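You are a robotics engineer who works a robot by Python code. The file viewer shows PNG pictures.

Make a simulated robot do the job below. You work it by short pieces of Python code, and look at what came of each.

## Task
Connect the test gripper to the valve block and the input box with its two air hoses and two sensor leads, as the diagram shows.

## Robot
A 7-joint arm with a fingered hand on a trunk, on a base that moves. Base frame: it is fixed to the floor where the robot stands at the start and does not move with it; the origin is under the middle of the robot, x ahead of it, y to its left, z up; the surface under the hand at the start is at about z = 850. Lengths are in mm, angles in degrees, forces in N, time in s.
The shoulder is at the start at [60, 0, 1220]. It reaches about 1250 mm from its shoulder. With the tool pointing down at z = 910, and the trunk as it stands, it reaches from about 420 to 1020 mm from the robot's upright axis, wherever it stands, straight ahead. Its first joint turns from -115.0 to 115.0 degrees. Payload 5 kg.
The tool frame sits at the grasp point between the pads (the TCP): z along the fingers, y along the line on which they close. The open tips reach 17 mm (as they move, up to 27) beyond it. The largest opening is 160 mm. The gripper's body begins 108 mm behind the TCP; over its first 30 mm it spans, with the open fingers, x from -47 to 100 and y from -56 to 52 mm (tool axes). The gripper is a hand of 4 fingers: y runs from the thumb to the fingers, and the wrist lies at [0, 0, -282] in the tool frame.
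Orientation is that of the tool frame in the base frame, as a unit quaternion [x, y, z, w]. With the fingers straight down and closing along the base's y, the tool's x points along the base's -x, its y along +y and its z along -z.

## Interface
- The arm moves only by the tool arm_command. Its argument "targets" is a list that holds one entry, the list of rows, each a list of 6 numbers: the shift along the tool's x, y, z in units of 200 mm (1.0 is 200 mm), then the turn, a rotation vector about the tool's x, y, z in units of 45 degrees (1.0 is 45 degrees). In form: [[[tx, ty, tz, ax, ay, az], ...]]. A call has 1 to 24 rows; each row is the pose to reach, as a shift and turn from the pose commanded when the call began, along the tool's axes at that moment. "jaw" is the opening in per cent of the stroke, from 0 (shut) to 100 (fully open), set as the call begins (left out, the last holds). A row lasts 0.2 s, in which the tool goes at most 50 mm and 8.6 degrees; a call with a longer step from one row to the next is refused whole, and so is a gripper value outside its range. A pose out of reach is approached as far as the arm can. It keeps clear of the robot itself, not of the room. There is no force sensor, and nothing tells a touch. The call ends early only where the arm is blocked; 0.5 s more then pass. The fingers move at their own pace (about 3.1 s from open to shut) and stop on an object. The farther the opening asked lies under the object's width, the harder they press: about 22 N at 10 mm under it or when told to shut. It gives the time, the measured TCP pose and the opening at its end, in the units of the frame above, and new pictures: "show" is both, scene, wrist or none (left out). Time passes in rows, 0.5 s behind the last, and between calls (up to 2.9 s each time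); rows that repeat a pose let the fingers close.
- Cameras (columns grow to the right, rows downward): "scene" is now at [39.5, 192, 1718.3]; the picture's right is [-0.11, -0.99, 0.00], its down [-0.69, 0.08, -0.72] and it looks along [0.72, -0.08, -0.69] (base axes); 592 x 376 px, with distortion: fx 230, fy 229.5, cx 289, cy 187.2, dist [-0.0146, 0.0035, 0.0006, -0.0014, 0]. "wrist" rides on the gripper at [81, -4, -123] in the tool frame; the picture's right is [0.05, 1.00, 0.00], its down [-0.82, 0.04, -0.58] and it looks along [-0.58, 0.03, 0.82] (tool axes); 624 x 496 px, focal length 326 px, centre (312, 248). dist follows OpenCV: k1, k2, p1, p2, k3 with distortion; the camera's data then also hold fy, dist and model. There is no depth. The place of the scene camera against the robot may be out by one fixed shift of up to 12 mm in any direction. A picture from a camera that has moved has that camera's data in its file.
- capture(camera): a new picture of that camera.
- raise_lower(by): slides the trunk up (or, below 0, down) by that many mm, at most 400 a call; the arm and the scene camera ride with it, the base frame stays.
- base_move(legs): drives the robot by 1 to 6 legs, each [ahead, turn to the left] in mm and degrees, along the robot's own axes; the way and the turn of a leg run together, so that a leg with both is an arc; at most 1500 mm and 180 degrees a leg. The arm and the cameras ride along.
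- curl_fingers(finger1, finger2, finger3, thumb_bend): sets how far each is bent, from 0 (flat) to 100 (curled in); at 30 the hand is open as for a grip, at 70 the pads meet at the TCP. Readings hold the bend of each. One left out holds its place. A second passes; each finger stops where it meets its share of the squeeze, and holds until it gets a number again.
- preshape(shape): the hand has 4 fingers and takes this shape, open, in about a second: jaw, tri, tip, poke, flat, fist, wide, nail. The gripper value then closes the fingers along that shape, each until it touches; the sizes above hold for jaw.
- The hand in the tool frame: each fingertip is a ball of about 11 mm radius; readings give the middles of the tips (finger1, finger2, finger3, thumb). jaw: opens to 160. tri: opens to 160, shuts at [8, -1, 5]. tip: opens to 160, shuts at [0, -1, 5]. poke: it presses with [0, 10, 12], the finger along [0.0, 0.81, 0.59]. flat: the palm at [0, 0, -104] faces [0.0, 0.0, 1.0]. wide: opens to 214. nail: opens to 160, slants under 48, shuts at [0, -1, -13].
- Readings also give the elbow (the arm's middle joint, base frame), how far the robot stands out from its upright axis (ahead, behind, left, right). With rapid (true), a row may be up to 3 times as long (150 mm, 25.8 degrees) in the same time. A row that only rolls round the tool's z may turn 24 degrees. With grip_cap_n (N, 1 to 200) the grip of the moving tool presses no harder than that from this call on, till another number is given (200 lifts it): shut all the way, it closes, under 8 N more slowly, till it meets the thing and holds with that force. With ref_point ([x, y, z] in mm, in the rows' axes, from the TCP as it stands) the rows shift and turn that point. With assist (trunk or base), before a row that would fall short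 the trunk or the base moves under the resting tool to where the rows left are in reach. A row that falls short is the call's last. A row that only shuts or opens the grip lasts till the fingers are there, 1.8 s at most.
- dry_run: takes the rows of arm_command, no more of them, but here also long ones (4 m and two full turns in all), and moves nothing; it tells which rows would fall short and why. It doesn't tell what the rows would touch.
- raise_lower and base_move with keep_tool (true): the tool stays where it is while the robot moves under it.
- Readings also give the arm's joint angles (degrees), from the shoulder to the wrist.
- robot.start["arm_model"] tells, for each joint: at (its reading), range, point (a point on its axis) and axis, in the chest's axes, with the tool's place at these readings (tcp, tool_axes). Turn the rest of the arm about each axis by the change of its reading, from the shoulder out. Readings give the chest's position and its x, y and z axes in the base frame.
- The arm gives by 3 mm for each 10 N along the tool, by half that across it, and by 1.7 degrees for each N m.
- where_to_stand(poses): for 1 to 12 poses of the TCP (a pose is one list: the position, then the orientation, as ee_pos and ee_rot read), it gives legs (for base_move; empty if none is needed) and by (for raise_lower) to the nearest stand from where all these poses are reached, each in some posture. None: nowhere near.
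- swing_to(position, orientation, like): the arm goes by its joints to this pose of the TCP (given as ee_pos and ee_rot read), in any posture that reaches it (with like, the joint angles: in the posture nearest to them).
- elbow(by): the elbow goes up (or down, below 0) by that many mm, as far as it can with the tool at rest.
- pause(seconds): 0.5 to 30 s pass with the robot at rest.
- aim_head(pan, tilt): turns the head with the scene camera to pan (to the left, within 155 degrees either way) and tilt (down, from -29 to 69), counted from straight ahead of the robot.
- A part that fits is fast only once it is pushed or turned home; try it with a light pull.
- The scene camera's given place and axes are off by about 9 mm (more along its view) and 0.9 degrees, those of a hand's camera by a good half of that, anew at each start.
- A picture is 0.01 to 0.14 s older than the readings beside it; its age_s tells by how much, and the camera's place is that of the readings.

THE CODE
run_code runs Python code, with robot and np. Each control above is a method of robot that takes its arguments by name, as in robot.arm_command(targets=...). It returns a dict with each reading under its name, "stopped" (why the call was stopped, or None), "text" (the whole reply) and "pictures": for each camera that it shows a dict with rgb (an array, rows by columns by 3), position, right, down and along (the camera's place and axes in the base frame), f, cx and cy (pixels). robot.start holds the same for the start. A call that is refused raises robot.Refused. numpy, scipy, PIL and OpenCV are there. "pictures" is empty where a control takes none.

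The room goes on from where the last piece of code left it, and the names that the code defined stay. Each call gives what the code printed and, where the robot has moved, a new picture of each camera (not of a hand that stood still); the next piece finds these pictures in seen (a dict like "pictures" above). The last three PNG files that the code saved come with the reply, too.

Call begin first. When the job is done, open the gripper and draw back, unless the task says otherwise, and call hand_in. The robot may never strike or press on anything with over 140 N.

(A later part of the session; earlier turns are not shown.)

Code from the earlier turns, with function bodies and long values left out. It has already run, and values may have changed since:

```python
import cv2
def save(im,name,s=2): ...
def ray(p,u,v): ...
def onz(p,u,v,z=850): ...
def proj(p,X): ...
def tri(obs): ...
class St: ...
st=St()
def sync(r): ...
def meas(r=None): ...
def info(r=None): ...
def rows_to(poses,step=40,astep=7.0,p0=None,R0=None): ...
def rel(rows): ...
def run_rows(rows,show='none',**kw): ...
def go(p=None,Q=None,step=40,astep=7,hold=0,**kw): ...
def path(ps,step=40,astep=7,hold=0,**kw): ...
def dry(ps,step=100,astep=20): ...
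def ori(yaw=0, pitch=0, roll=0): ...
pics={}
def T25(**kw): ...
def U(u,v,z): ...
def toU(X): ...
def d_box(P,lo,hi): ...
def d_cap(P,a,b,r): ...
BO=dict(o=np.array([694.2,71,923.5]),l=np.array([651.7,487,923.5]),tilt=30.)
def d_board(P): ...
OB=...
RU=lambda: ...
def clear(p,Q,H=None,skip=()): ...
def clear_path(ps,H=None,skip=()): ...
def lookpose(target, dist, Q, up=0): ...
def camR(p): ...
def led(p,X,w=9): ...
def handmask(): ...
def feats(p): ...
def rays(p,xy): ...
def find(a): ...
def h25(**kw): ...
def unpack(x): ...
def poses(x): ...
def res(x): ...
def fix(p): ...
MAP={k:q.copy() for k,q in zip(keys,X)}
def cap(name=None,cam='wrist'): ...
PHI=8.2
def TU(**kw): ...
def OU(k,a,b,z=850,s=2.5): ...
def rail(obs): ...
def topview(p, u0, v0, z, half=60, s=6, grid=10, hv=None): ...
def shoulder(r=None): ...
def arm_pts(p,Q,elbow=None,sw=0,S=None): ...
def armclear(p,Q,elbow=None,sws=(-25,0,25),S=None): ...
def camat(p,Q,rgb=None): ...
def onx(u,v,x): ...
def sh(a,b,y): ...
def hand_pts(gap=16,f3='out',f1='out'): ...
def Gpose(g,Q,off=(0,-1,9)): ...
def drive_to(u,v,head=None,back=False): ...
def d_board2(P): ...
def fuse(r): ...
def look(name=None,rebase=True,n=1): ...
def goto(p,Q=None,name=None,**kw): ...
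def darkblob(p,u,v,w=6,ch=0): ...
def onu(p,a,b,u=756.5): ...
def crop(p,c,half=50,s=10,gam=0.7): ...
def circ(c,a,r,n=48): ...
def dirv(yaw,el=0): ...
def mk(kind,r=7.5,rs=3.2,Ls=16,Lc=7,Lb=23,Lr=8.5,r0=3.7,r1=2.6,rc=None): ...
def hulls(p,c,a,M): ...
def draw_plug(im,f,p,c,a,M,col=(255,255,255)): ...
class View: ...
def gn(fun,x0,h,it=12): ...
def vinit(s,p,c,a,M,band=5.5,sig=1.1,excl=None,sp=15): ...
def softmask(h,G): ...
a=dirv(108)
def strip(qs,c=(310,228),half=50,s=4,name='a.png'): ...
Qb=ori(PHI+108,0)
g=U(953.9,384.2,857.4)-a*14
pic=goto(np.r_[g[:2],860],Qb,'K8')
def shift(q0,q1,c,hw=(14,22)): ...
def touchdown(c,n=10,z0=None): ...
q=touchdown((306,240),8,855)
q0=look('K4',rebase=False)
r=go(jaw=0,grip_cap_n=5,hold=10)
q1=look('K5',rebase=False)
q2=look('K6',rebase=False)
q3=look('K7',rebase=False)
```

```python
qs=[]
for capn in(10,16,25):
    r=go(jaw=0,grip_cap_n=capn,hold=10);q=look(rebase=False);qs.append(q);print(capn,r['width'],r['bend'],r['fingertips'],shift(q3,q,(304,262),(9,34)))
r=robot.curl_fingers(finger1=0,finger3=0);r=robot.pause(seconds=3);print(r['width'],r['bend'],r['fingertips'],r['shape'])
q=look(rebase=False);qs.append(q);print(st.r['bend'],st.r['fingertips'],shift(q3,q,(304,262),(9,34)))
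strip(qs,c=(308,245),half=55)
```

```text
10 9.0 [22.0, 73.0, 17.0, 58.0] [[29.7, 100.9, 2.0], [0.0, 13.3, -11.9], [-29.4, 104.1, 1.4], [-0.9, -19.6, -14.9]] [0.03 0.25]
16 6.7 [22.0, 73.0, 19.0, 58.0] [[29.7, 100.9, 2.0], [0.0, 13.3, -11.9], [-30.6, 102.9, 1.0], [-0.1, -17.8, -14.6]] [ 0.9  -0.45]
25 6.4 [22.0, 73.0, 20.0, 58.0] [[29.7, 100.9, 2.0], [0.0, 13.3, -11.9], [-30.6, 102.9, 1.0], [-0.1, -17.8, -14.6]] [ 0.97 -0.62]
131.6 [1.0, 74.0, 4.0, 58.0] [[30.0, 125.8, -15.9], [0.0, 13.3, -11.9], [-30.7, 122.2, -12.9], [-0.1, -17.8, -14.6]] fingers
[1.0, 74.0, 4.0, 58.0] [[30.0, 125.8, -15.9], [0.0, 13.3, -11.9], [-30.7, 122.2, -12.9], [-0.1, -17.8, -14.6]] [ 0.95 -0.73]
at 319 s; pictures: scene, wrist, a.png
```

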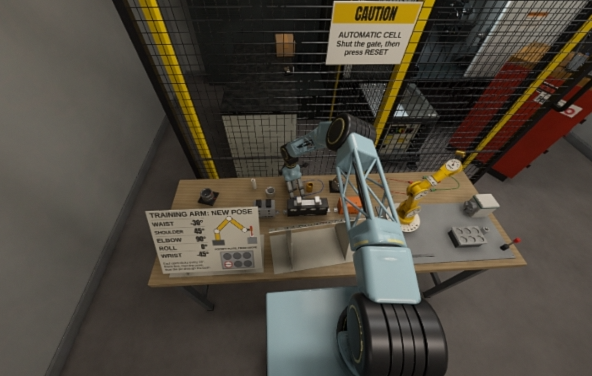

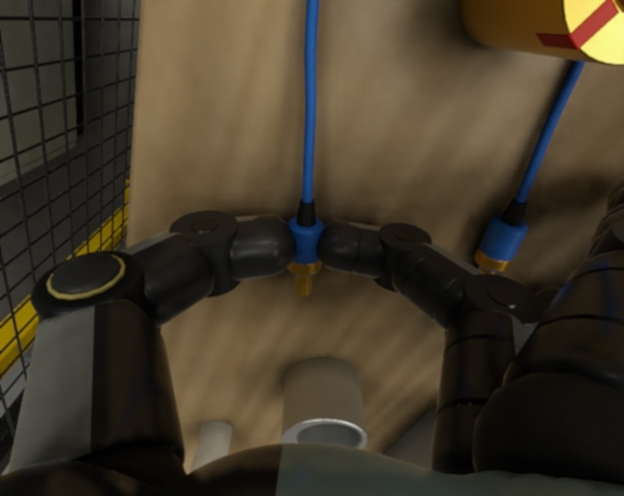

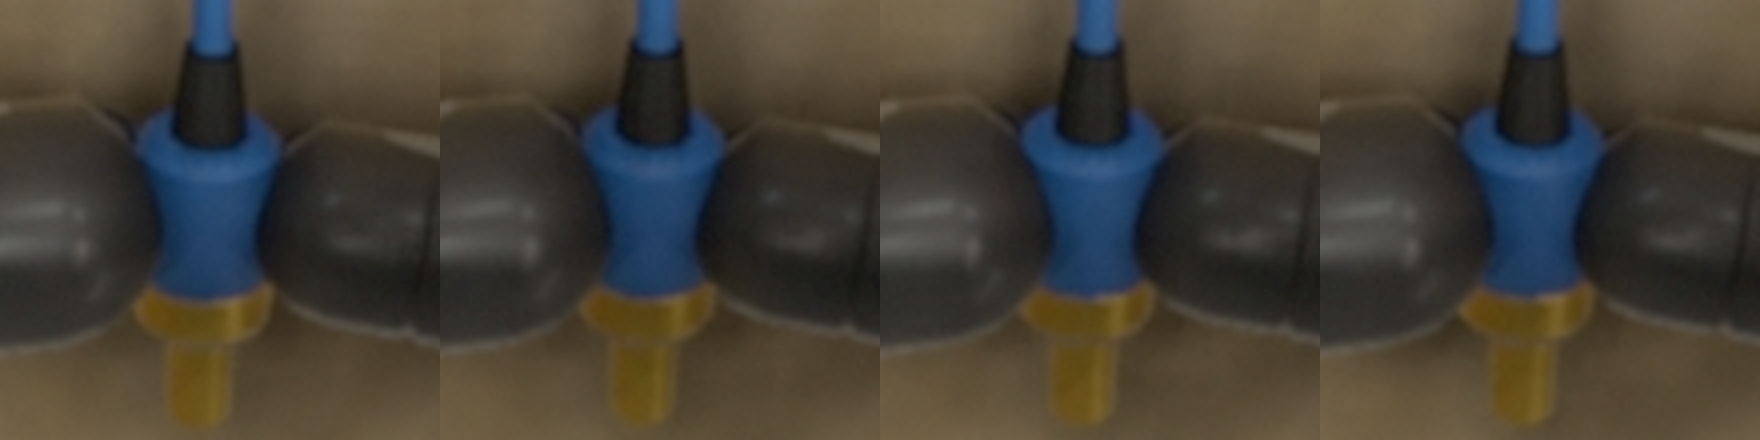

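```python
pics['H0']=q
print('thumb IP',onx(205,226,13),'thumb MP',onx(80,273,16.5),'f2 DIP',onx(406,236,11.5),'f2 PIP',onx(495,288,12.5))
def hand_n(open_=0):
    P=[]
    def seg(a,b,r0,r1,n=6):
        for t in np.linspace(0,1,n): P.append(list(np.array(a)+(np.array(b)-np.array(a))*t)+[r0+(r1-r0)*t])
    g=open_/2
    seg([0,14+g,-12],[0,37+g,-13],11,11.5,4);seg([0,37+g,-13],[0,58+g*.7,-47],11.5,12.5);seg([0,58+g*.7,-47],[0,41,-110],12.5,14)
    seg([0,-18-g,-14.5],[0,-45-g,-17],12.5,13,4);seg([0,-45-g,-17],[0,-68-g*.7,-51],13,15);seg([0,-68-g*.7,-51],[0,-42,-110],15,16)
    for x in(30,-30): seg([x,125,-15],[x,41,-110],11,13.5,16)
    for x in(-28,28):
        for y in(-35,35):
            for z in(-125,-148): P.append([x,y,z,22])
    for y in(-20,-4,12): P+=[[97,y,-138,3],[87,y,-122,3],[92,y,-130,3],[90,y,-150,3],[60,y,-135,5]]
    for z,r_ in((-190,35),(-230,45),(-282,55)): P.append([0,0,z,r_])
    return np.array(P,float)
HN=hand_n()
SV=dict(Y=41.8,X=91.8,PART=216.7,JAW=266.7,SHUT=316.6,OPEN=366.5,B=491.3,A=541.2);SZ=890.;FU=756.5
def ins_clear(name,rho,th,grip=15,others=(),H=None,gap=2):
    H=HN if H is None else H
    Ls=15 if name in('A','B','OPEN','SHUT') else 10
    Q=ori(PHI,th,rho);out={}
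    for du in(-grip-Ls-gap,-grip):
        p=U(FU+du,SV[name],SZ)-Q.apply([0,-2,-9]);P=RU().apply(Q.apply(H[:,:3])+p)
        d={k:float((OB[k](P)-H[:,3]).min()) for k in('board','board2','table')}
        blk=np.min([OB[k](P) for k in('box','grip','valve')],0)-H[:,3]
        d['pinch']=blk[:32].min();d['f3']=blk[32:].min()
        if others: d['nb']=min((d_cap(P,[FU-16,SV[o],SZ],[FU,SV[o],SZ],7.5)-H[:,3]).min() for o in others)
        for k in d: out[k]=round(min(out.get(k,999),d[k]),1)
    return out
print(ori(PHI,0,20).apply([0,1,0]),ori(PHI,5,0).apply([0,0,1]))
nb=dict(A=['B'],B=['A'],OPEN=[],SHUT=['OPEN'],JAW=['SHUT'],PART=['JAW'],X=[],Y=['X'])
for n in SV:
    for rho,th in[(0,0),(15,0),(25,0),(32,0),(25,-6),(32,-8),(38,-10)]:
        print(n,rho,th,ins_clear(n,rho,th,others=nb[n]))
```

```text
thumb IP [ 13.   -40.42 -20.49] thumb MP [ 16.5  -66.47 -54.67] f2 DIP [ 11.5   37.8  -18.84] f2 PIP [ 12.5   59.07 -49.11]
[-0.13  0.93  0.34] [ 0.09  0.01 -1.  ]
Y 0 0 {'board': 0.9, 'board2': 344.1, 'table': 32.0, 'pinch': np.float64(2.3), 'f3': np.float64(3.1), 'nb': np.float64(-7.3)}
Y 15 0 {'board': 4.2, 'board2': 355.1, 'table': 23.6, 'pinch': np.float64(2.3), 'f3': np.float64(12.2), 'nb': np.float64(0.3)}
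Y 25 0 {'board': 12.6, 'board2': 368.0, 'table': 16.1, 'pinch': np.float64(2.3), 'f3': np.float64(21.2), 'nb': np.float64(6.9)}
Y 32 0 {'board': 18.4, 'board2': 379.2, 'table': 11.0, 'pinch': np.float64(2.3), 'f3': np.float64(28.7), 'nb': np.float64(11.7)}
Y 25 -6 {'board': 14.5, 'board2': 370.0, 'table': 16.0, 'pinch': np.float64(1.3), 'f3': np.float64(18.9), 'nb': np.float64(6.9)}
Y 32 -8 {'board': 21.0, 'board2': 382.3, 'table': 10.9, 'pinch': np.float64(0.7), 'f3': np.float64(25.8), 'nb': np.float64(11.6)}
Y 38 -10 {'board': 26.0, 'board2': 394.3, 'table': 6.7, 'pinch': np.float64(0.8), 'f3': np.float64(32.1), 'nb': np.float64(15.7)}
X 0 0 {'board': -4.9, 'board2': 295.0, 'table': 32.0, 'pinch': np.float64(0.4), 'f3': np.float64(-26.3)}
X 15 0 {'board': -2.0, 'board2': 306.7, 'table': 23.6, 'pinch': np.float64(-0.2), 'f3': np.float64(-10.8)}
X 25 0 {'board': 11.0, 'board2': 320.1, 'table': 16.1, 'pinch': np.float64(-0.4), 'f3': np.float64(9.6)}
X 32 0 {'board': 23.1, 'board2': 331.7, 'table': 11.0, 'pinch': np.float64(-0.1), 'f3': np.float64(21.7)}
X 25 -6 {'board': 15.5, 'board2': 322.3, 'table': 16.0, 'pinch': np.float64(-7.3), 'f3': np.float64(6.7)}
X 32 -8 {'board': 25.6, 'board2': 335.0, 'table': 10.9, 'pinch': np.float64(-9.4), 'f3': np.float64(17.0)}
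X 38 -10 {'board': 30.4, 'board2': 347.2, 'table': 6.7, 'pinch': np.float64(-9.4), 'f3': np.float64(9.0)}
PART 0 0 {'board': 1.9, 'board2': 174.0, 'table': 32.0, 'pinch': np.float64(2.3), 'f3': np.float64(-26.3), 'nb': np.float64(-7.3)}
PART 15 0 {'board': -5.4, 'board2': 189.1, 'table': 23.6, 'pinch': np.float64(2.3), 'f3': np.float64(-14.7), 'nb': np.float64(0.3)}
PART 25 0 {'board': -4.9, 'board2': 205.0, 'table': 16.1, 'pinch': np.float64(2.3), 'f3': np.float64(-14.5), 'nb': np.float64(6.9)}
PART 32 0 {'board': -5.2, 'board2': 218.0, 'table': 11.0, 'pinch': np.float64(2.3), 'f3': np.float64(-7.2), 'nb': np.float64(11.7)}
PART 25 -6 {'board': 3.1, 'board2': 207.6, 'table': 16.0, 'pinch': np.float64(1.3), 'f3': np.float64(-15.0), 'nb': np.float64(6.9)}
PART 32 -8 {'board': 2.1, 'board2': 221.8, 'table': 10.9, 'pinch': np.float64(-1.6), 'f3': np.float64(-9.5), 'nb': np.float64(11.6)}
PART 38 -10 {'board': 1.3, 'board2': 235.0, 'table': 6.7, 'pinch': np.float64(-8.2), 'f3': np.float64(-0.6), 'nb': np.float64(15.7)}
JAW 0 0 {'board': 6.6, 'board2': 127.5, 'table': 32.0, 'pinch': np.float64(0.4), 'f3': np.float64(-25.0), 'nb': np.float64(-7.4)}
JAW 15 0 {'board': -1.0, 'board2': 145.3, 'table': 23.6, 'pinch': np.float64(-0.2), 'f3': np.float64(-15.5), 'nb': np.float64(0.3)}
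JAW 25 0 {'board': -4.8, 'board2': 162.7, 'table': 16.1, 'pinch': np.float64(-0.4), 'f3': np.float64(-12.1), 'nb': np.float64(6.8)}
JAW 32 0 {'board': -5.0, 'board2': 176.6, 'table': 11.0, 'pinch': np.float64(-0.1), 'f3': np.float64(-4.9), 'nb': np.float64(11.6)}
JAW 25 -6 {'board': 7.8, 'board2': 165.5, 'table': 16.0, 'pinch': np.float64(-7.3), 'f3': np.float64(-11.9), 'nb': np.float64(6.8)}
JAW 32 -8 {'board': 6.8, 'board2': 180.5, 'table': 10.9, 'pinch': np.float64(-9.3), 'f3': np.float64(-8.6), 'nb': np.float64(11.6)}
JAW 38 -10 {'board': 5.9, 'board2': 194.2, 'table': 6.7, 'pinch': np.float64(-9.3), 'f3': np.float64(-2.6), 'nb': np.float64(15.7)}
SHUT 0 0 {'board': 6.9, 'board2': 82.7, 'table': 32.0, 'pinch': np.float64(0.4), 'f3': np.float64(2.3), 'nb': np.float64(-7.4)}
SHUT 15 0 {'board': -0.7, 'board2': 104.9, 'table': 23.6, 'pinch': np.float64(-0.2), 'f3': np.float64(7.5), 'nb': np.float64(0.3)}
SHUT 25 0 {'board': -5.1, 'board2': 124.4, 'table': 16.1, 'pinch': np.float64(-0.4), 'f3': np.float64(-3.8), 'nb': np.float64(6.8)}
SHUT 32 0 {'board': -5.3, 'board2': 139.1, 'table': 11.0, 'pinch': np.float64(-0.6), 'f3': np.float64(-10.9), 'nb': np.float64(11.6)}
SHUT 25 -6 {'board': 8.1, 'board2': 127.4, 'table': 16.0, 'pinch': np.float64(-7.3), 'f3': np.float64(-7.0), 'nb': np.float64(6.8)}
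SHUT 32 -8 {'board': 7.1, 'board2': 143.3, 'table': 10.9, 'pinch': np.float64(-11.4), 'f3': np.float64(-15.7), 'nb': np.float64(11.6)}
SHUT 38 -10 {'board': 6.2, 'board2': 157.3, 'table': 6.7, 'pinch': np.float64(-14.0), 'f3': np.float64(-10.3), 'nb': np.float64(15.7)}
OPEN 0 0 {'board': 11.5, 'board2': 50.1, 'table': 32.0, 'pinch': np.float64(0.4), 'f3': np.float64(-26.3)}
OPEN 15 0 {'board': 4.0, 'board2': 77.4, 'table': 23.6, 'pinch': np.float64(-0.2), 'f3': np.float64(-16.5)}
OPEN 25 0 {'board': -3.2, 'board2': 97.9, 'table': 16.1, 'pinch': np.float64(-0.4), 'f3': np.float64(-11.9)}
OPEN 32 0 {'board': -4.5, 'board2': 112.5, 'table': 11.0, 'pinch': np.float64(-0.6), 'f3': np.float64(-0.5)}
OPEN 25 -6 {'board': 12.7, 'board2': 101.1, 'table': 16.0, 'pinch': np.float64(-7.3), 'f3': np.float64(-13.4)}
OPEN 32 -8 {'board': 11.7, 'board2': 116.7, 'table': 10.9, 'pinch': np.float64(-11.4), 'f3': np.float64(-1.0)}
OPEN 38 -10 {'board': 10.9, 'board2': 130.1, 'table': 6.7, 'pinch': np.float64(-14.0), 'f3': np.float64(-11.1)}
B 0 0 {'board': 23.1, 'board2': 39.0, 'table': 32.0, 'pinch': np.float64(2.3), 'f3': np.float64(-1.4), 'nb': np.float64(-7.4)}
B 15 0 {'board': 15.5, 'board2': 44.9, 'table': 23.6, 'pinch': np.float64(2.3), 'f3': np.float64(1.2), 'nb': np.float64(0.3)}
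B 25 0 {'board': 8.4, 'board2': 48.8, 'table': 16.1, 'pinch': np.float64(2.3), 'f3': np.float64(6.6), 'nb': np.float64(6.8)}
B 32 0 {'board': 2.4, 'board2': 51.5, 'table': 11.0, 'pinch': np.float64(2.3), 'f3': np.float64(11.5), 'nb': np.float64(11.6)}
B 25 -6 {'board': 24.3, 'board2': 50.1, 'table': 16.0, 'pinch': np.float64(1.3), 'f3': np.float64(4.5), 'nb': np.float64(6.8)}
B 32 -8 {'board': 23.3, 'board2': 53.5, 'table': 10.9, 'pinch': np.float64(-2.9), 'f3': np.float64(8.8), 'nb': np.float64(11.6)}
B 38 -10 {'board': 22.4, 'board2': 57.4, 'table': 6.7, 'pinch': np.float64(-9.5), 'f3': np.float64(5.4), 'nb': np.float64(15.7)}
A 0 0 {'board': 42.1, 'board2': 35.9, 'table': 32.0, 'pinch': np.float64(0.4), 'f3': np.float64(34.0), 'nb': np.float64(-9.9)}
A 15 0 {'board': 20.2, 'board2': 52.0, 'table': 23.6, 'pinch': np.float64(-0.2), 'f3': np.float64(21.5), 'nb': np.float64(-18.9)}
A 25 0 {'board': 13.0, 'board2': 53.1, 'table': 16.1, 'pinch': np.float64(-0.4), 'f3': np.float64(12.9), 'nb': np.float64(-14.3)}
A 32 0 {'board': 7.1, 'board2': 54.2, 'table': 11.0, 'pinch': np.float64(-0.2), 'f3': np.float64(11.6), 'nb': np.float64(-10.3)}
A 25 -6 {'board': 29.0, 'board2': 58.4, 'table': 16.0, 'pinch': np.float64(-7.3), 'f3': np.float64(9.4), 'nb': np.float64(-14.3)}
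A 32 -8 {'board': 27.9, 'board2': 60.2, 'table': 10.9, 'pinch': np.float64(-9.7), 'f3': np.float64(6.9), 'nb': np.float64(-10.2)}
A 38 -10 {'board': 27.1, 'board2': 59.2, 'table': 6.7, 'pinch': np.float64(-9.7), 'f3': np.float64(8.7), 'nb': np.float64(-5.3)}
at 319 s; pictures: none, as the robot has not moved
```

```python
go(st.p+[0,0,-8],step=3)
r=go(jaw=18,hold=5,grip_cap_n=8);print(r['shape'],r['width'],r['fingertips'])
go(st.p+[0,0,30],step=8);q=look('K9');go(st.p+[0,0,170])
r=robot.preshape(shape='jaw');r=go(jaw=8,hold=16);print(r['width'],r['fingertips'])
Qp=ori(PHI-180+6.1)
r=path([(U(860,300,1120),ori(PHI+20)),(U(820,290,1120),ori(PHI-80)),(U(780,285,1080),Qp)]);info()
q=goto(U(730,288,1000),Qp,'N0')
save(q['rgb'],'a.png',2);save(pics['K9']['rgb'],'b.png',1.2)
```

```text
nail 30.4 [[29.8, 122.4, -13.1], [1.5, 25.3, -12.5], [-30.1, 125.0, -15.1], [0.5, -27.2, -13.3]]
13.0 [[30.9, 17.4, 5.9], [-0.3, 17.5, 6.3], [-29.6, 16.6, 6.9], [-0.7, -19.1, 4.2]]
t 342.1 pos [732.2, 392.5, 1079.2] rot [0.993, 0.122, 0.001, -0.001] w 13.0 stopped None 
  J [-26.5, 47.9, -30.7, 110.5, 43.3, 33.7, 52.2] elbow [462.3, 475.6, 1728.0] base [69.0, 247.0, 9.7] chest z 1419.1
at 345 s; pictures: scene, wrist, a.png, b.png
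```

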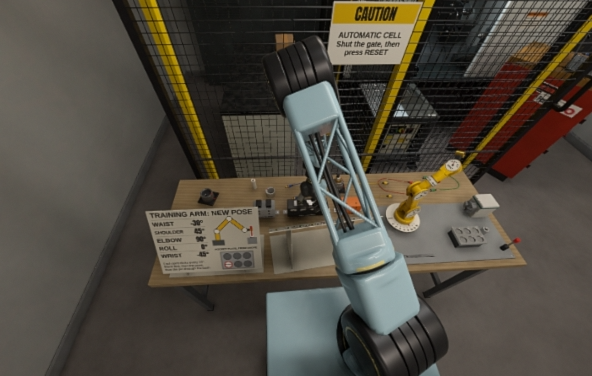

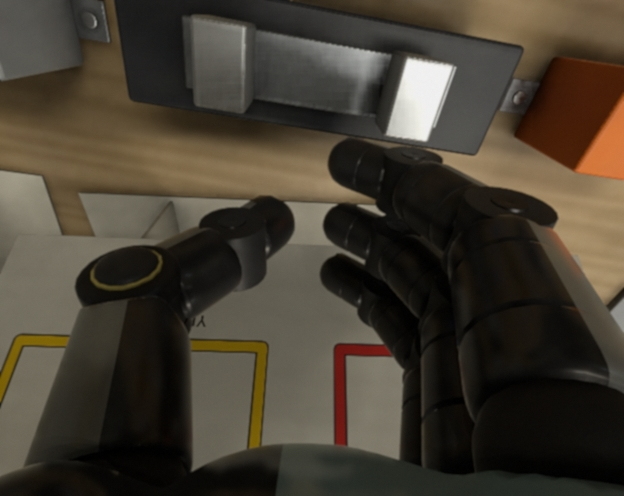

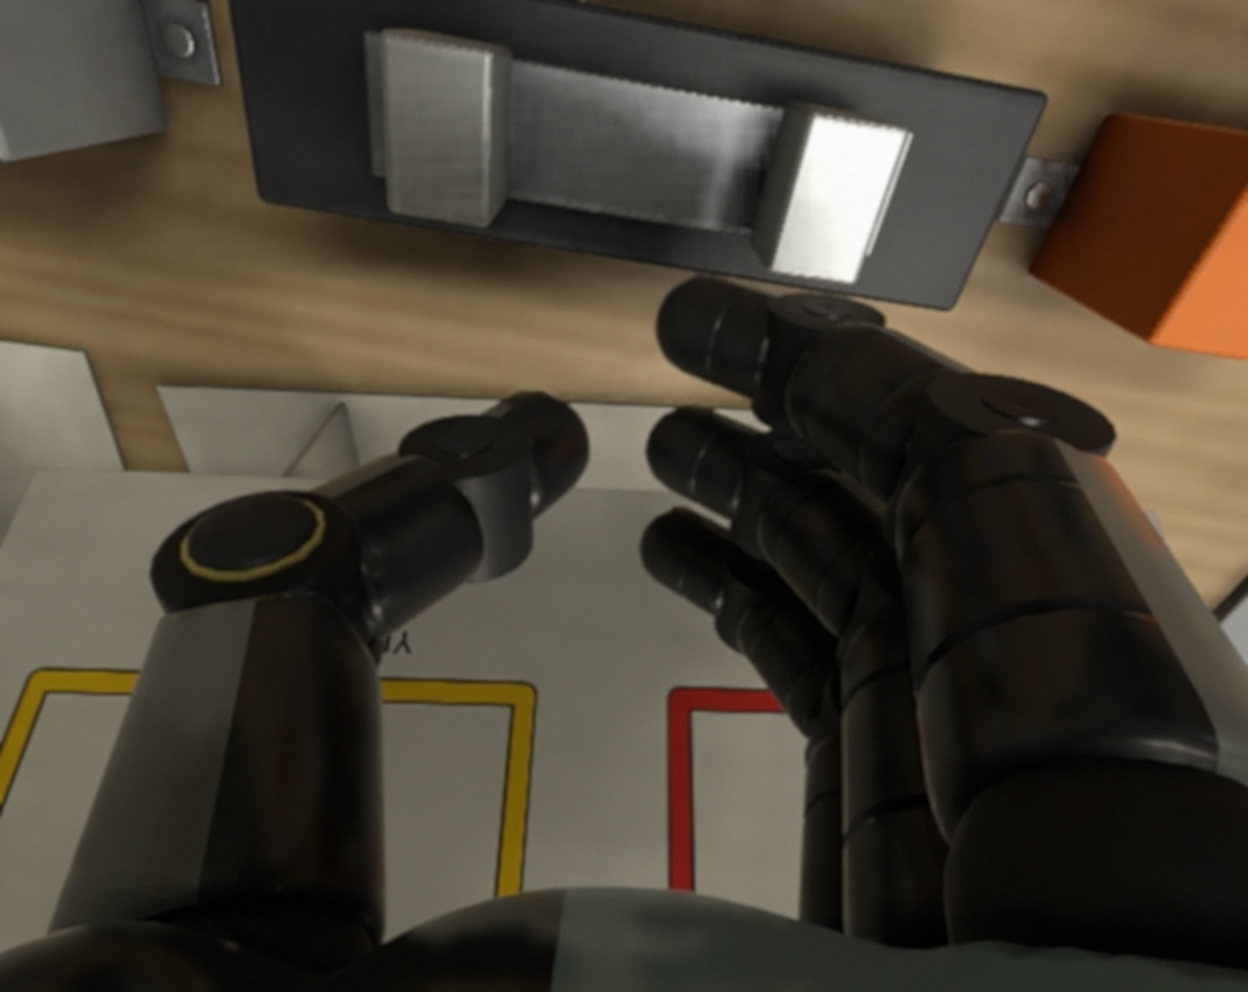

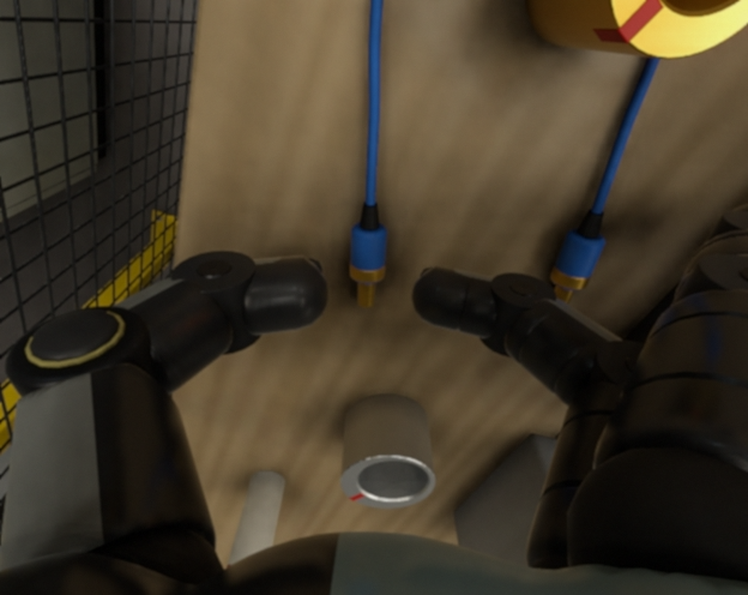

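```python
q=goto(U(715,304,944.5),Qp,'N1');print(toU(q['ee'][0]))
nrm=dirv(186.1)
Pb=MAP['red2']+U(0,0,0);Pf=U(649,491,853);Pg=U(756.5,395,928)
qs=[q];cb=proj(q,MAP['bbl'])[0];print(cb,proj(q,Pg),proj(q,Pf))
for i in range(11):
    go(st.p+nrm*1.0);q2=look(rebase=False);qs.append(q2)
    lag=(st.p-q2['ee'][0])@nrm
    print(i,toU(st.p),toU(q2['ee'][0]),round(lag,1),shift(qs[0],q2,(312,330),(20,25)),shift(qs[0],q2,(95,175),(25,22)),q2['tips'][2])
    if lag>2.6: break
save(np.hstack([qs[0]['rgb'],qs[-1]['rgb']]),'a.png',1.4)
```

```text
[714.58 304.58 944.6 ]
[-31.06 266.22] [[105.52  92.51]] [[ 54.69 205.88]]
0 [714.01 303.89 944.5 ] [713.98 304.35 946.04] 0.0 [ 0.44 -0.34] [-1.7  -1.91] [-29.6  16.6   6.9]
1 [713.01 303.79 944.5 ] [712.89 304.37 946.28] -0.1 [2.01 0.6 ] [ 1.3  -2.14] [-29.6  16.6   6.9]
2 [712.02 303.68 944.5 ] [711.23 304.89 946.74] -0.7 [3.6  0.43] [ 5.77 -3.  ] [-29.6  16.6   6.9]
3 [711.02 303.57 944.5 ] [710.54 303.37 945.56] -0.5 [9.07 2.71] [-1.07 -5.01] [-29.6  16.6   6.9]
4 [710.03 303.47 944.5 ] [710.04 303.88 945.94] 0.1 [12. -6.] [ 5.04 -5.13] [-29.6  16.6   6.9]
5 [709.03 303.36 944.5 ] [708.99 304.94 946.72] 0.1 [12. -6.] [ 4.63 -6.91] [-29.6  16.6   6.9]
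6 [708.04 303.26 944.5 ] [708.08 304.26 946.21] 0.1 [12. -5.] [ 3.68 -7.9 ] [-29.6  16.6   6.9]
7 [707.05 303.15 944.5 ] [706.55 303.82 947.  ] -0.4 [12. -5.] [ 0.72 -9.91] [-29.6  16.6   6.9]
8 [706.05 303.04 944.5 ] [706.55 303.83 946.95] 0.6 [12. -5.] [  0.14 -10.06] [-29.6  16.6   6.9]
9 [705.06 302.94 944.5 ] [704.35 304.25 946.65] -0.6 [12.  1.] [  0. -12.] [-29.6  16.6   6.9]
10 [704.06 302.83 944.5 ] [704.04 304.5  946.37] 0.2 [12. -6.] [  5. -12.] [-30.7  17.    7.3]
at 358 s; pictures: scene, wrist, a.png
```

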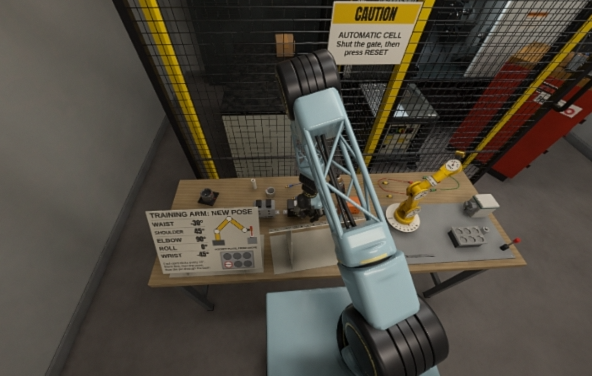

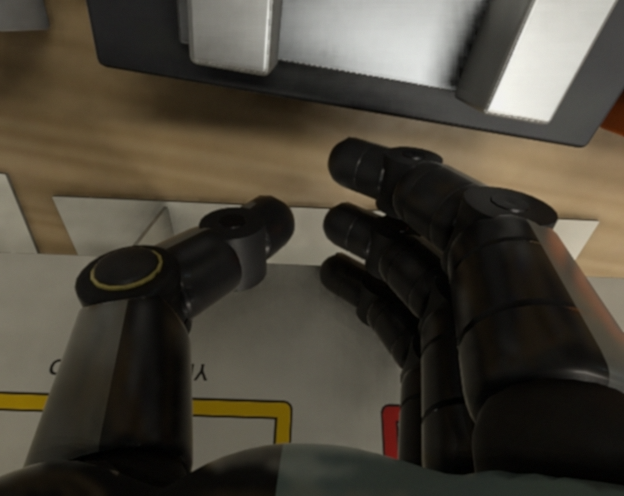

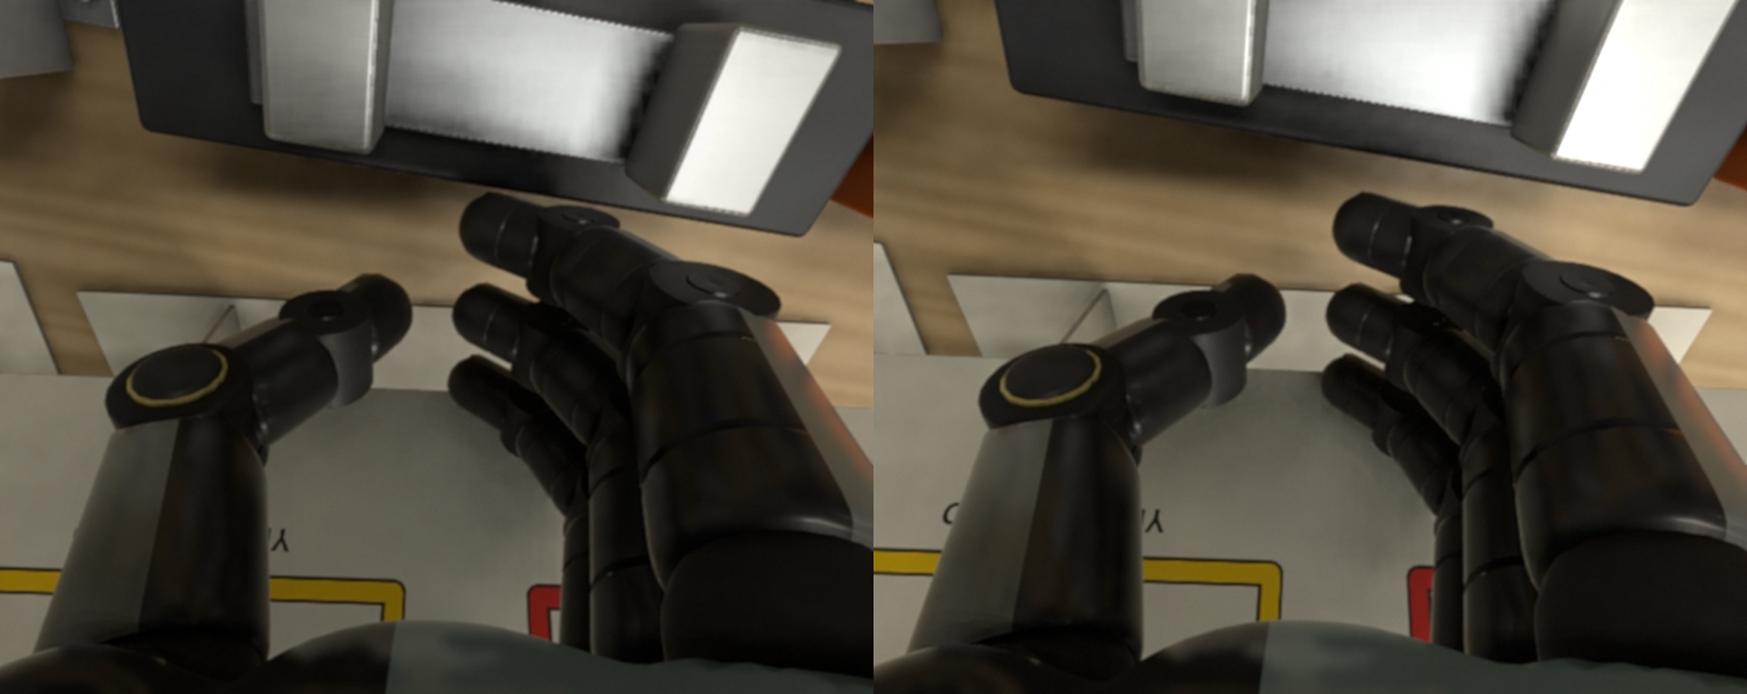

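```python
cf=np.array([58.,199]);cy=np.array([283.,408]);cg=np.array([103.,62]);q=qs[-1];qs=[q]
for i in range(4):
    go(st.p+nrm*1.0);q2=look(rebase=False);qs.append(q2)
    lag=(st.p-q2['ee'][0])@nrm
    print(i,toU(st.p),toU(q2['ee'][0]),round(lag,1),'foot',shift(q,q2,cf,(12,10)),'yellow',shift(q,q2,cy,(14,12)),'block',shift(q,q2,cg,(12,10)),q2['tips'][2])
    if lag>2.4: break
```

```text
0 [703.07 302.72 944.5 ] [701.98 304.47 945.99] -0.9 foot [-0.18  1.48] yellow [0.15 2.13] block [-1.47 -4.76] [-30.1  17.5   7.8]
1 [702.07 302.62 944.5 ] [701.19 302.5  947.18] -0.9 foot [-0.8  0.8] yellow [-2.43  0.13] block [-4.13 -8.89] [-29.5  16.4   6.7]
2 [701.08 302.51 944.5 ] [700.9  304.05 946.23] -0.0 foot [-0.57  0.74] yellow [-1.85  0.27] block [ -3.21 -10.02] [-30.3  17.1   5.8]
3 [700.08 302.41 944.5 ] [700.29 302.38 947.01] 0.2 foot [-1.89  0.09] yellow [-2.84 -0.44] block [ -5. -12.] [-30.3  16.1   5.3]
at 364 s; pictures: scene, wrist
```

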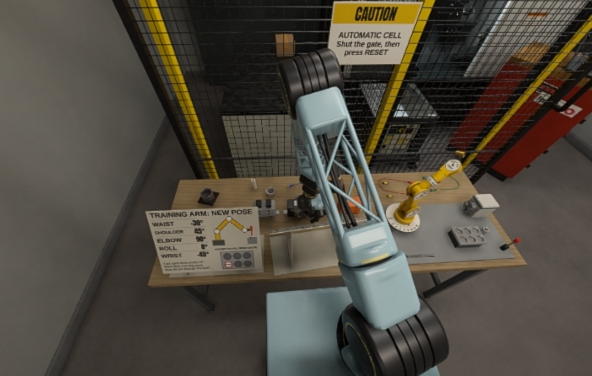

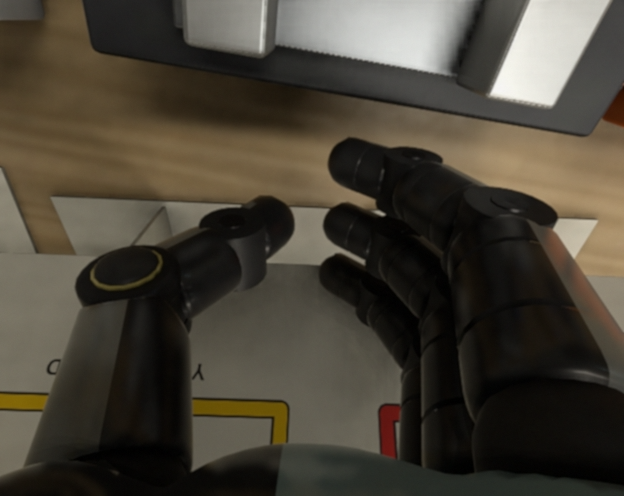

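```python
def hand_n(open_=0):
    P=[]
    def seg(a,b,r0,r1,n=6):
        for t in np.linspace(0,1,n): P.append(list(np.array(a)+(np.array(b)-np.array(a))*t)+[r0+(r1-r0)*t])
    g=open_/2
    seg([0,14+g,-12],[0,38+g,-17],11,11.5,4);seg([0,38+g,-17],[0,59+g*.7,-49],11.5,12.5);seg([0,59+g*.7,-49],[0,33,-108],12.5,13.5)
    seg([0,-18-g,-14.5],[0,-42-g,-19],13,13,4);seg([0,-42-g,-19],[0,-66.5-g*.7,-54.5],13,15.5);seg([0,-66.5-g*.7,-54.5],[0,-40,-112],15.5,16)
    for x in(30,-30): seg([x,125.5,-15.5],[x,33,-108],11,13.5,24)
    for x in(-25,0,25):
        for y in(-35,0,32):
            for z in(-127,-146): P.append([x,y,z,22])
    for y in(-20,-4,12): P+=[[97,y,-138,3],[87,y,-122,3],[92,y,-130,3],[90,y,-150,3],[60,y,-135,5]]
    for z,r_ in((-190,35),(-230,45),(-282,55)): P.append([0,0,z,r_])
    return np.array(P,float)
HN=hand_n()
BO_start={k:np.copy(v) for k,v in BO.items()}
BO['o']=np.array([605,75,926.5]);BO['l']=np.array([600,494,926.5])
nb=dict(A=[],B=['A'],OPEN=[],SHUT=['OPEN'],JAW=['SHUT'],PART=['JAW'],X=[],Y=['X'])
for n in SV:
    for th in(0,4,8,12):
        best=[]
        for rho in range(0,48,2):
            o=ins_clear(n,rho,th,grip=16,others=nb[n]);best.append((min(o['f3'],o.get('nb',99),o['table']-2,o['board']),rho,o))
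        ok=[b[1] for b in best if b[0]>=3];b=max(best,key=lambda t:t[0])
        print(n,'th',th,'ok rho',(ok[0],ok[-1]) if ok else None,'best',b[1],{k:float(v) for k,v in b[2].items()})
```

```text
Y th 0 ok rho (16, 46) best 30 {'board': 88.9, 'board2': 375.7, 'table': 15.7, 'pinch': 3.0, 'f3': 26.0, 'nb': 14.2}
Y th 4 ok rho (16, 46) best 30 {'board': 88.0, 'board2': 374.2, 'table': 15.6, 'pinch': 3.4, 'f3': 27.5, 'nb': 14.2}
Y th 8 ok rho (16, 46) best 30 {'board': 82.0, 'board2': 372.6, 'table': 15.6, 'pinch': 3.8, 'f3': 28.8, 'nb': 14.1}
Y th 12 ok rho (16, 46) best 30 {'board': 74.2, 'board2': 371.1, 'table': 15.5, 'pinch': 4.1, 'f3': 30.1, 'nb': 14.0}
X th 0 ok rho (22, 46) best 28 {'board': 67.6, 'board2': 324.8, 'table': 17.1, 'pinch': 0.3, 'f3': 16.1}
X th 4 ok rho (22, 46) best 28 {'board': 57.7, 'board2': 323.3, 'table': 17.0, 'pinch': 3.4, 'f3': 17.9}
X th 8 ok rho (20, 46) best 26 {'board': 45.8, 'board2': 318.6, 'table': 18.4, 'pinch': 3.8, 'f3': 15.9}
X th 12 ok rho (20, 46) best 26 {'board': 34.9, 'board2': 317.2, 'table': 18.3, 'pinch': 4.1, 'f3': 17.7}
PART th 0 ok rho (38, 42) best 40 {'board': 45.8, 'board2': 234.3, 'table': 8.9, 'pinch': 1.2, 'f3': 6.5, 'nb': 20.2}
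PART th 4 ok rho (38, 42) best 38 {'board': 37.1, 'board2': 228.2, 'table': 10.2, 'pinch': 3.4, 'f3': 6.9, 'nb': 19.0}
PART th 8 ok rho (36, 44) best 38 {'board': 27.0, 'board2': 226.2, 'table': 10.2, 'pinch': 3.8, 'f3': 8.4, 'nb': 19.0}
PART th 12 ok rho (36, 46) best 38 {'board': 17.2, 'board2': 224.2, 'table': 10.1, 'pinch': 4.1, 'f3': 10.3, 'nb': 18.9}
JAW th 0 ok rho (40, 46) best 42 {'board': 44.6, 'board2': 197.8, 'table': 7.7, 'pinch': 0.5, 'f3': 6.5, 'nb': 21.2}
JAW th 4 ok rho (40, 46) best 42 {'board': 34.4, 'board2': 195.7, 'table': 7.6, 'pinch': 3.4, 'f3': 7.9, 'nb': 21.2}
JAW th 8 ok rho (38, 46) best 40 {'board': 26.0, 'board2': 189.3, 'table': 8.9, 'pinch': 3.8, 'f3': 6.7, 'nb': 20.0}
JAW th 12 ok rho (38, 46) best 40 {'board': 16.3, 'board2': 187.2, 'table': 8.8, 'pinch': 4.1, 'f3': 8.0, 'nb': 20.0}
SHUT th 0 ok rho None best 14 {'board': 59.8, 'board2': 102.9, 'table': 27.0, 'pinch': 0.5, 'f3': 2.7, 'nb': 2.8}
SHUT th 4 ok rho (16, 24) best 16 {'board': 47.9, 'board2': 104.8, 'table': 25.6, 'pinch': 3.4, 'f3': 4.0, 'nb': 4.2}
SHUT th 8 ok rho (16, 42) best 20 {'board': 35.2, 'board2': 110.5, 'table': 22.6, 'pinch': 3.8, 'f3': 6.2, 'nb': 6.9}
SHUT th 12 ok rho (16, 46) best 34 {'board': 16.6, 'board2': 137.2, 'table': 12.7, 'pinch': 4.1, 'f3': 9.8, 'nb': 16.6}
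OPEN th 0 ok rho None best 32 {'board': 49.4, 'board2': 112.7, 'table': 14.3, 'pinch': 0.3, 'f3': -0.6}
OPEN th 4 ok rho None best 32 {'board': 38.9, 'board2': 110.6, 'table': 14.3, 'pinch': 3.4, 'f3': 1.8}
OPEN th 8 ok rho (30, 34) best 32 {'board': 28.5, 'board2': 108.5, 'table': 14.2, 'pinch': 3.8, 'f3': 6.6}
OPEN th 12 ok rho (30, 46) best 34 {'board': 17.1, 'board2': 110.6, 'table': 12.7, 'pinch': 4.1, 'f3': 10.4}
B th 0 ok rho (24, 42) best 34 {'board': 49.2, 'board2': 51.6, 'table': 12.9, 'pinch': 3.0, 'f3': 11.9, 'nb': 16.7}
B th 4 ok rho (22, 42) best 32 {'board': 40.2, 'board2': 49.9, 'table': 14.3, 'pinch': 3.4, 'f3': 11.5, 'nb': 15.5}
B th 8 ok rho (20, 44) best 32 {'board': 29.8, 'board2': 48.9, 'table': 14.2, 'pinch': 3.8, 'f3': 12.8, 'nb': 15.5}
B th 12 ok rho (16, 46) best 30 {'board': 21.0, 'board2': 46.7, 'table': 15.5, 'pinch': 4.1, 'f3': 12.5, 'nb': 14.0}
A th 0 ok rho (0, 46) best 0 {'board': 72.3, 'board2': 35.5, 'table': 32.0, 'pinch': 1.0, 'f3': 28.6}
A th 4 ok rho (0, 46) best 0 {'board': 62.2, 'board2': 25.4, 'table': 32.0, 'pinch': 3.4, 'f3': 30.1}
A th 8 ok rho (0, 46) best 2 {'board': 50.3, 'board2': 6.9, 'table': 31.9, 'pinch': 3.8, 'f3': 30.7}
A th 12 ok rho (0, 46) best 2 {'board': 41.3, 'board2': -10.8, 'table': 31.8, 'pinch': 4.1, 'f3': 32.9}
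at 364 s; pictures: none, as the robot has not moved
```

```python
BO.update({k:np.copy(v) for k,v in BO_start.items()})
go(st.p-nrm*8);go(U(710,274,944),ori(PHI-180+4))
q=look('N2');print(toU(q['ee'][0]))
go(U(705,274,944),step=3);
go(U(680,272,944),step=3);q=look('N3',rebase=False);print(toU(q['ee'][0]));save(q['rgb'],'a.png',2)
```

```text
[710.06 275.85 946.56]
[679.39 271.49 942.9 ]
at 373 s; pictures: scene, wrist, a.png
```

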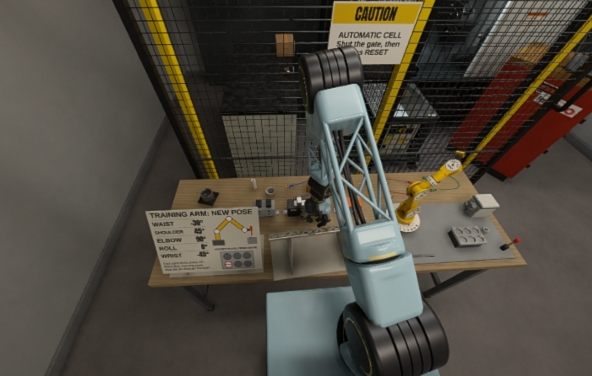

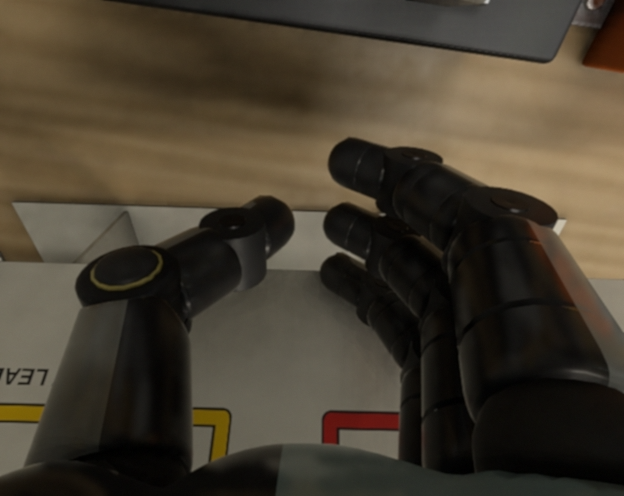

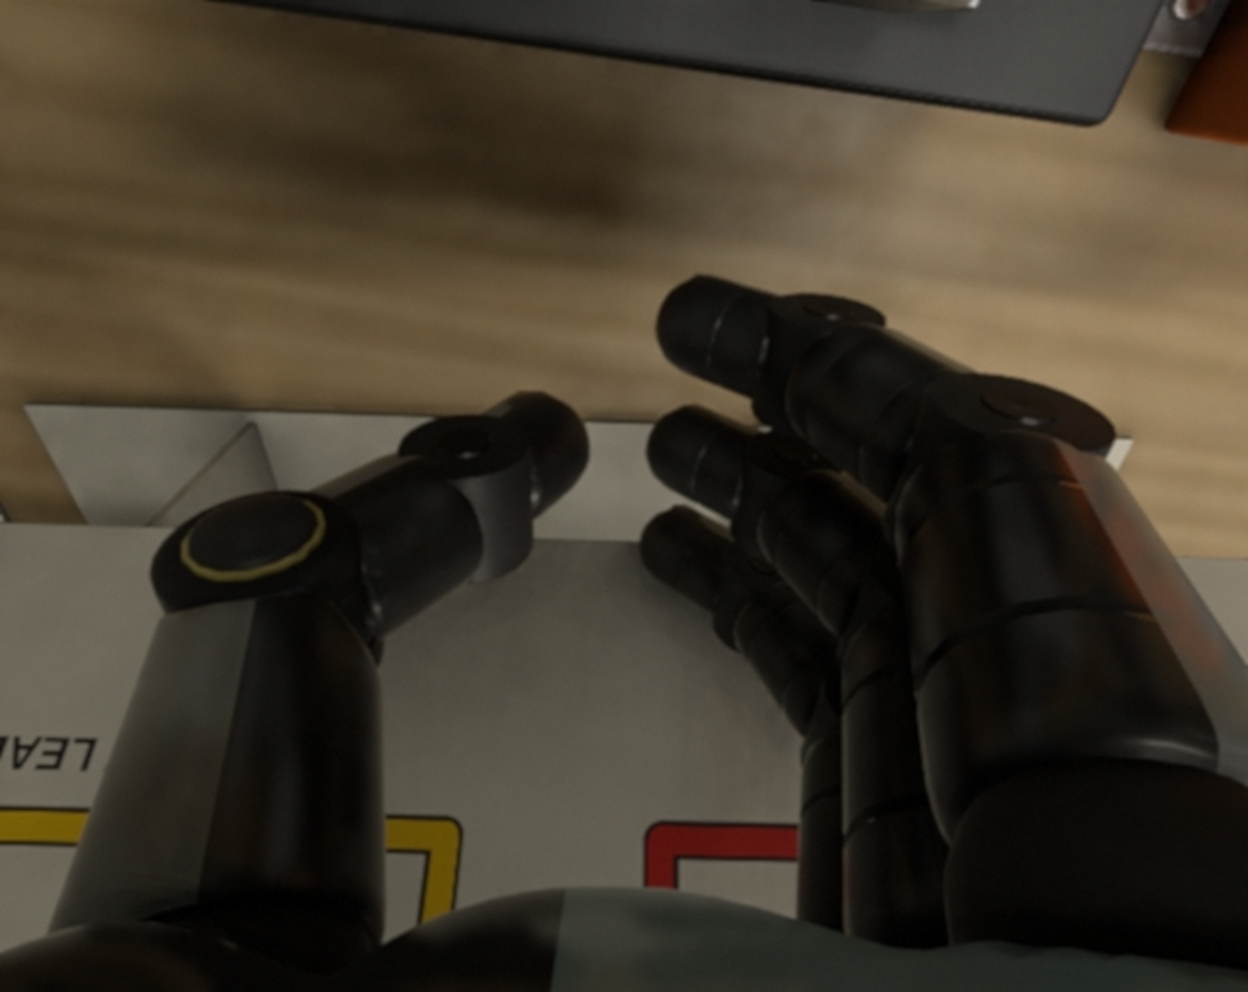

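```python
print('start',OU('N1',78,293,853,1.4),OU('N1',829,325,853,1.4))
print('now',OU('N3',24,404,853,2),OU('N3',1133,439,853,2))
go(U(660,270,944.5),ori(PHI-180+2),step=3);go(U(645,269,944.5),ori(PHI-180+1),step=3)
q=look('N4',rebase=False);print(toU(q['ee'][0]));save(q['rgb'],'a.png',2)
```

```text
start [646.16 491.15 853.  ] [692.37  77.62 853.  ]
now [621.37 488.84 853.  ] [658.2   72.86 853.  ]
[645.03 267.86 942.4 ]
at 377 s; pictures: scene, wrist, a.png
```

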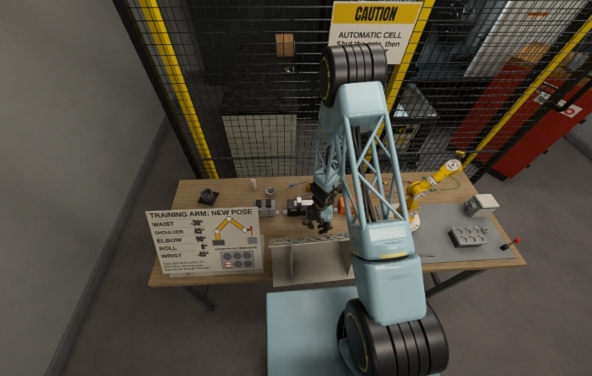

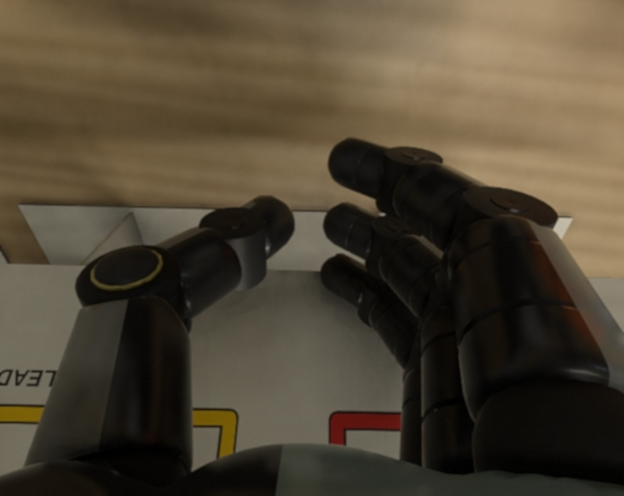

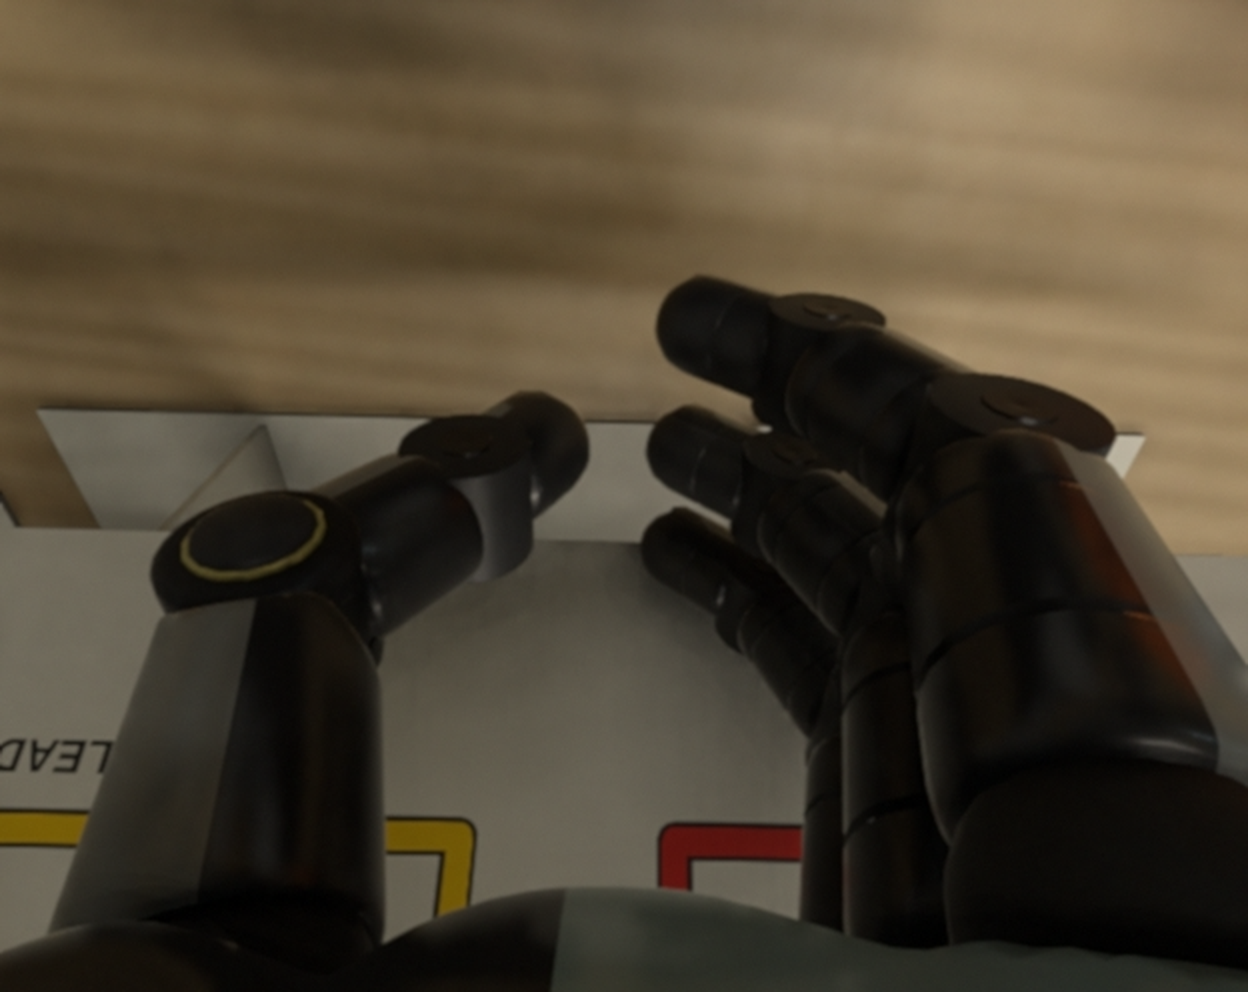

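```python
fl,fr=OU('N4',38,408,853,2),OU('N4',1145,434,853,2);print(fl,fr)
go(U(690,270,950),step=10);go(U(760,280,1100))
r=robot.preshape(shape='wide')
q=goto(U(760,280,1200),ori(PHI-180),'N5');save(q['rgb'],'a.png',2.5)
```

```text
[596.08 483.65 853.  ] [617.04  68.26 853.  ]
at 384 s; pictures: scene, wrist, a.png
```

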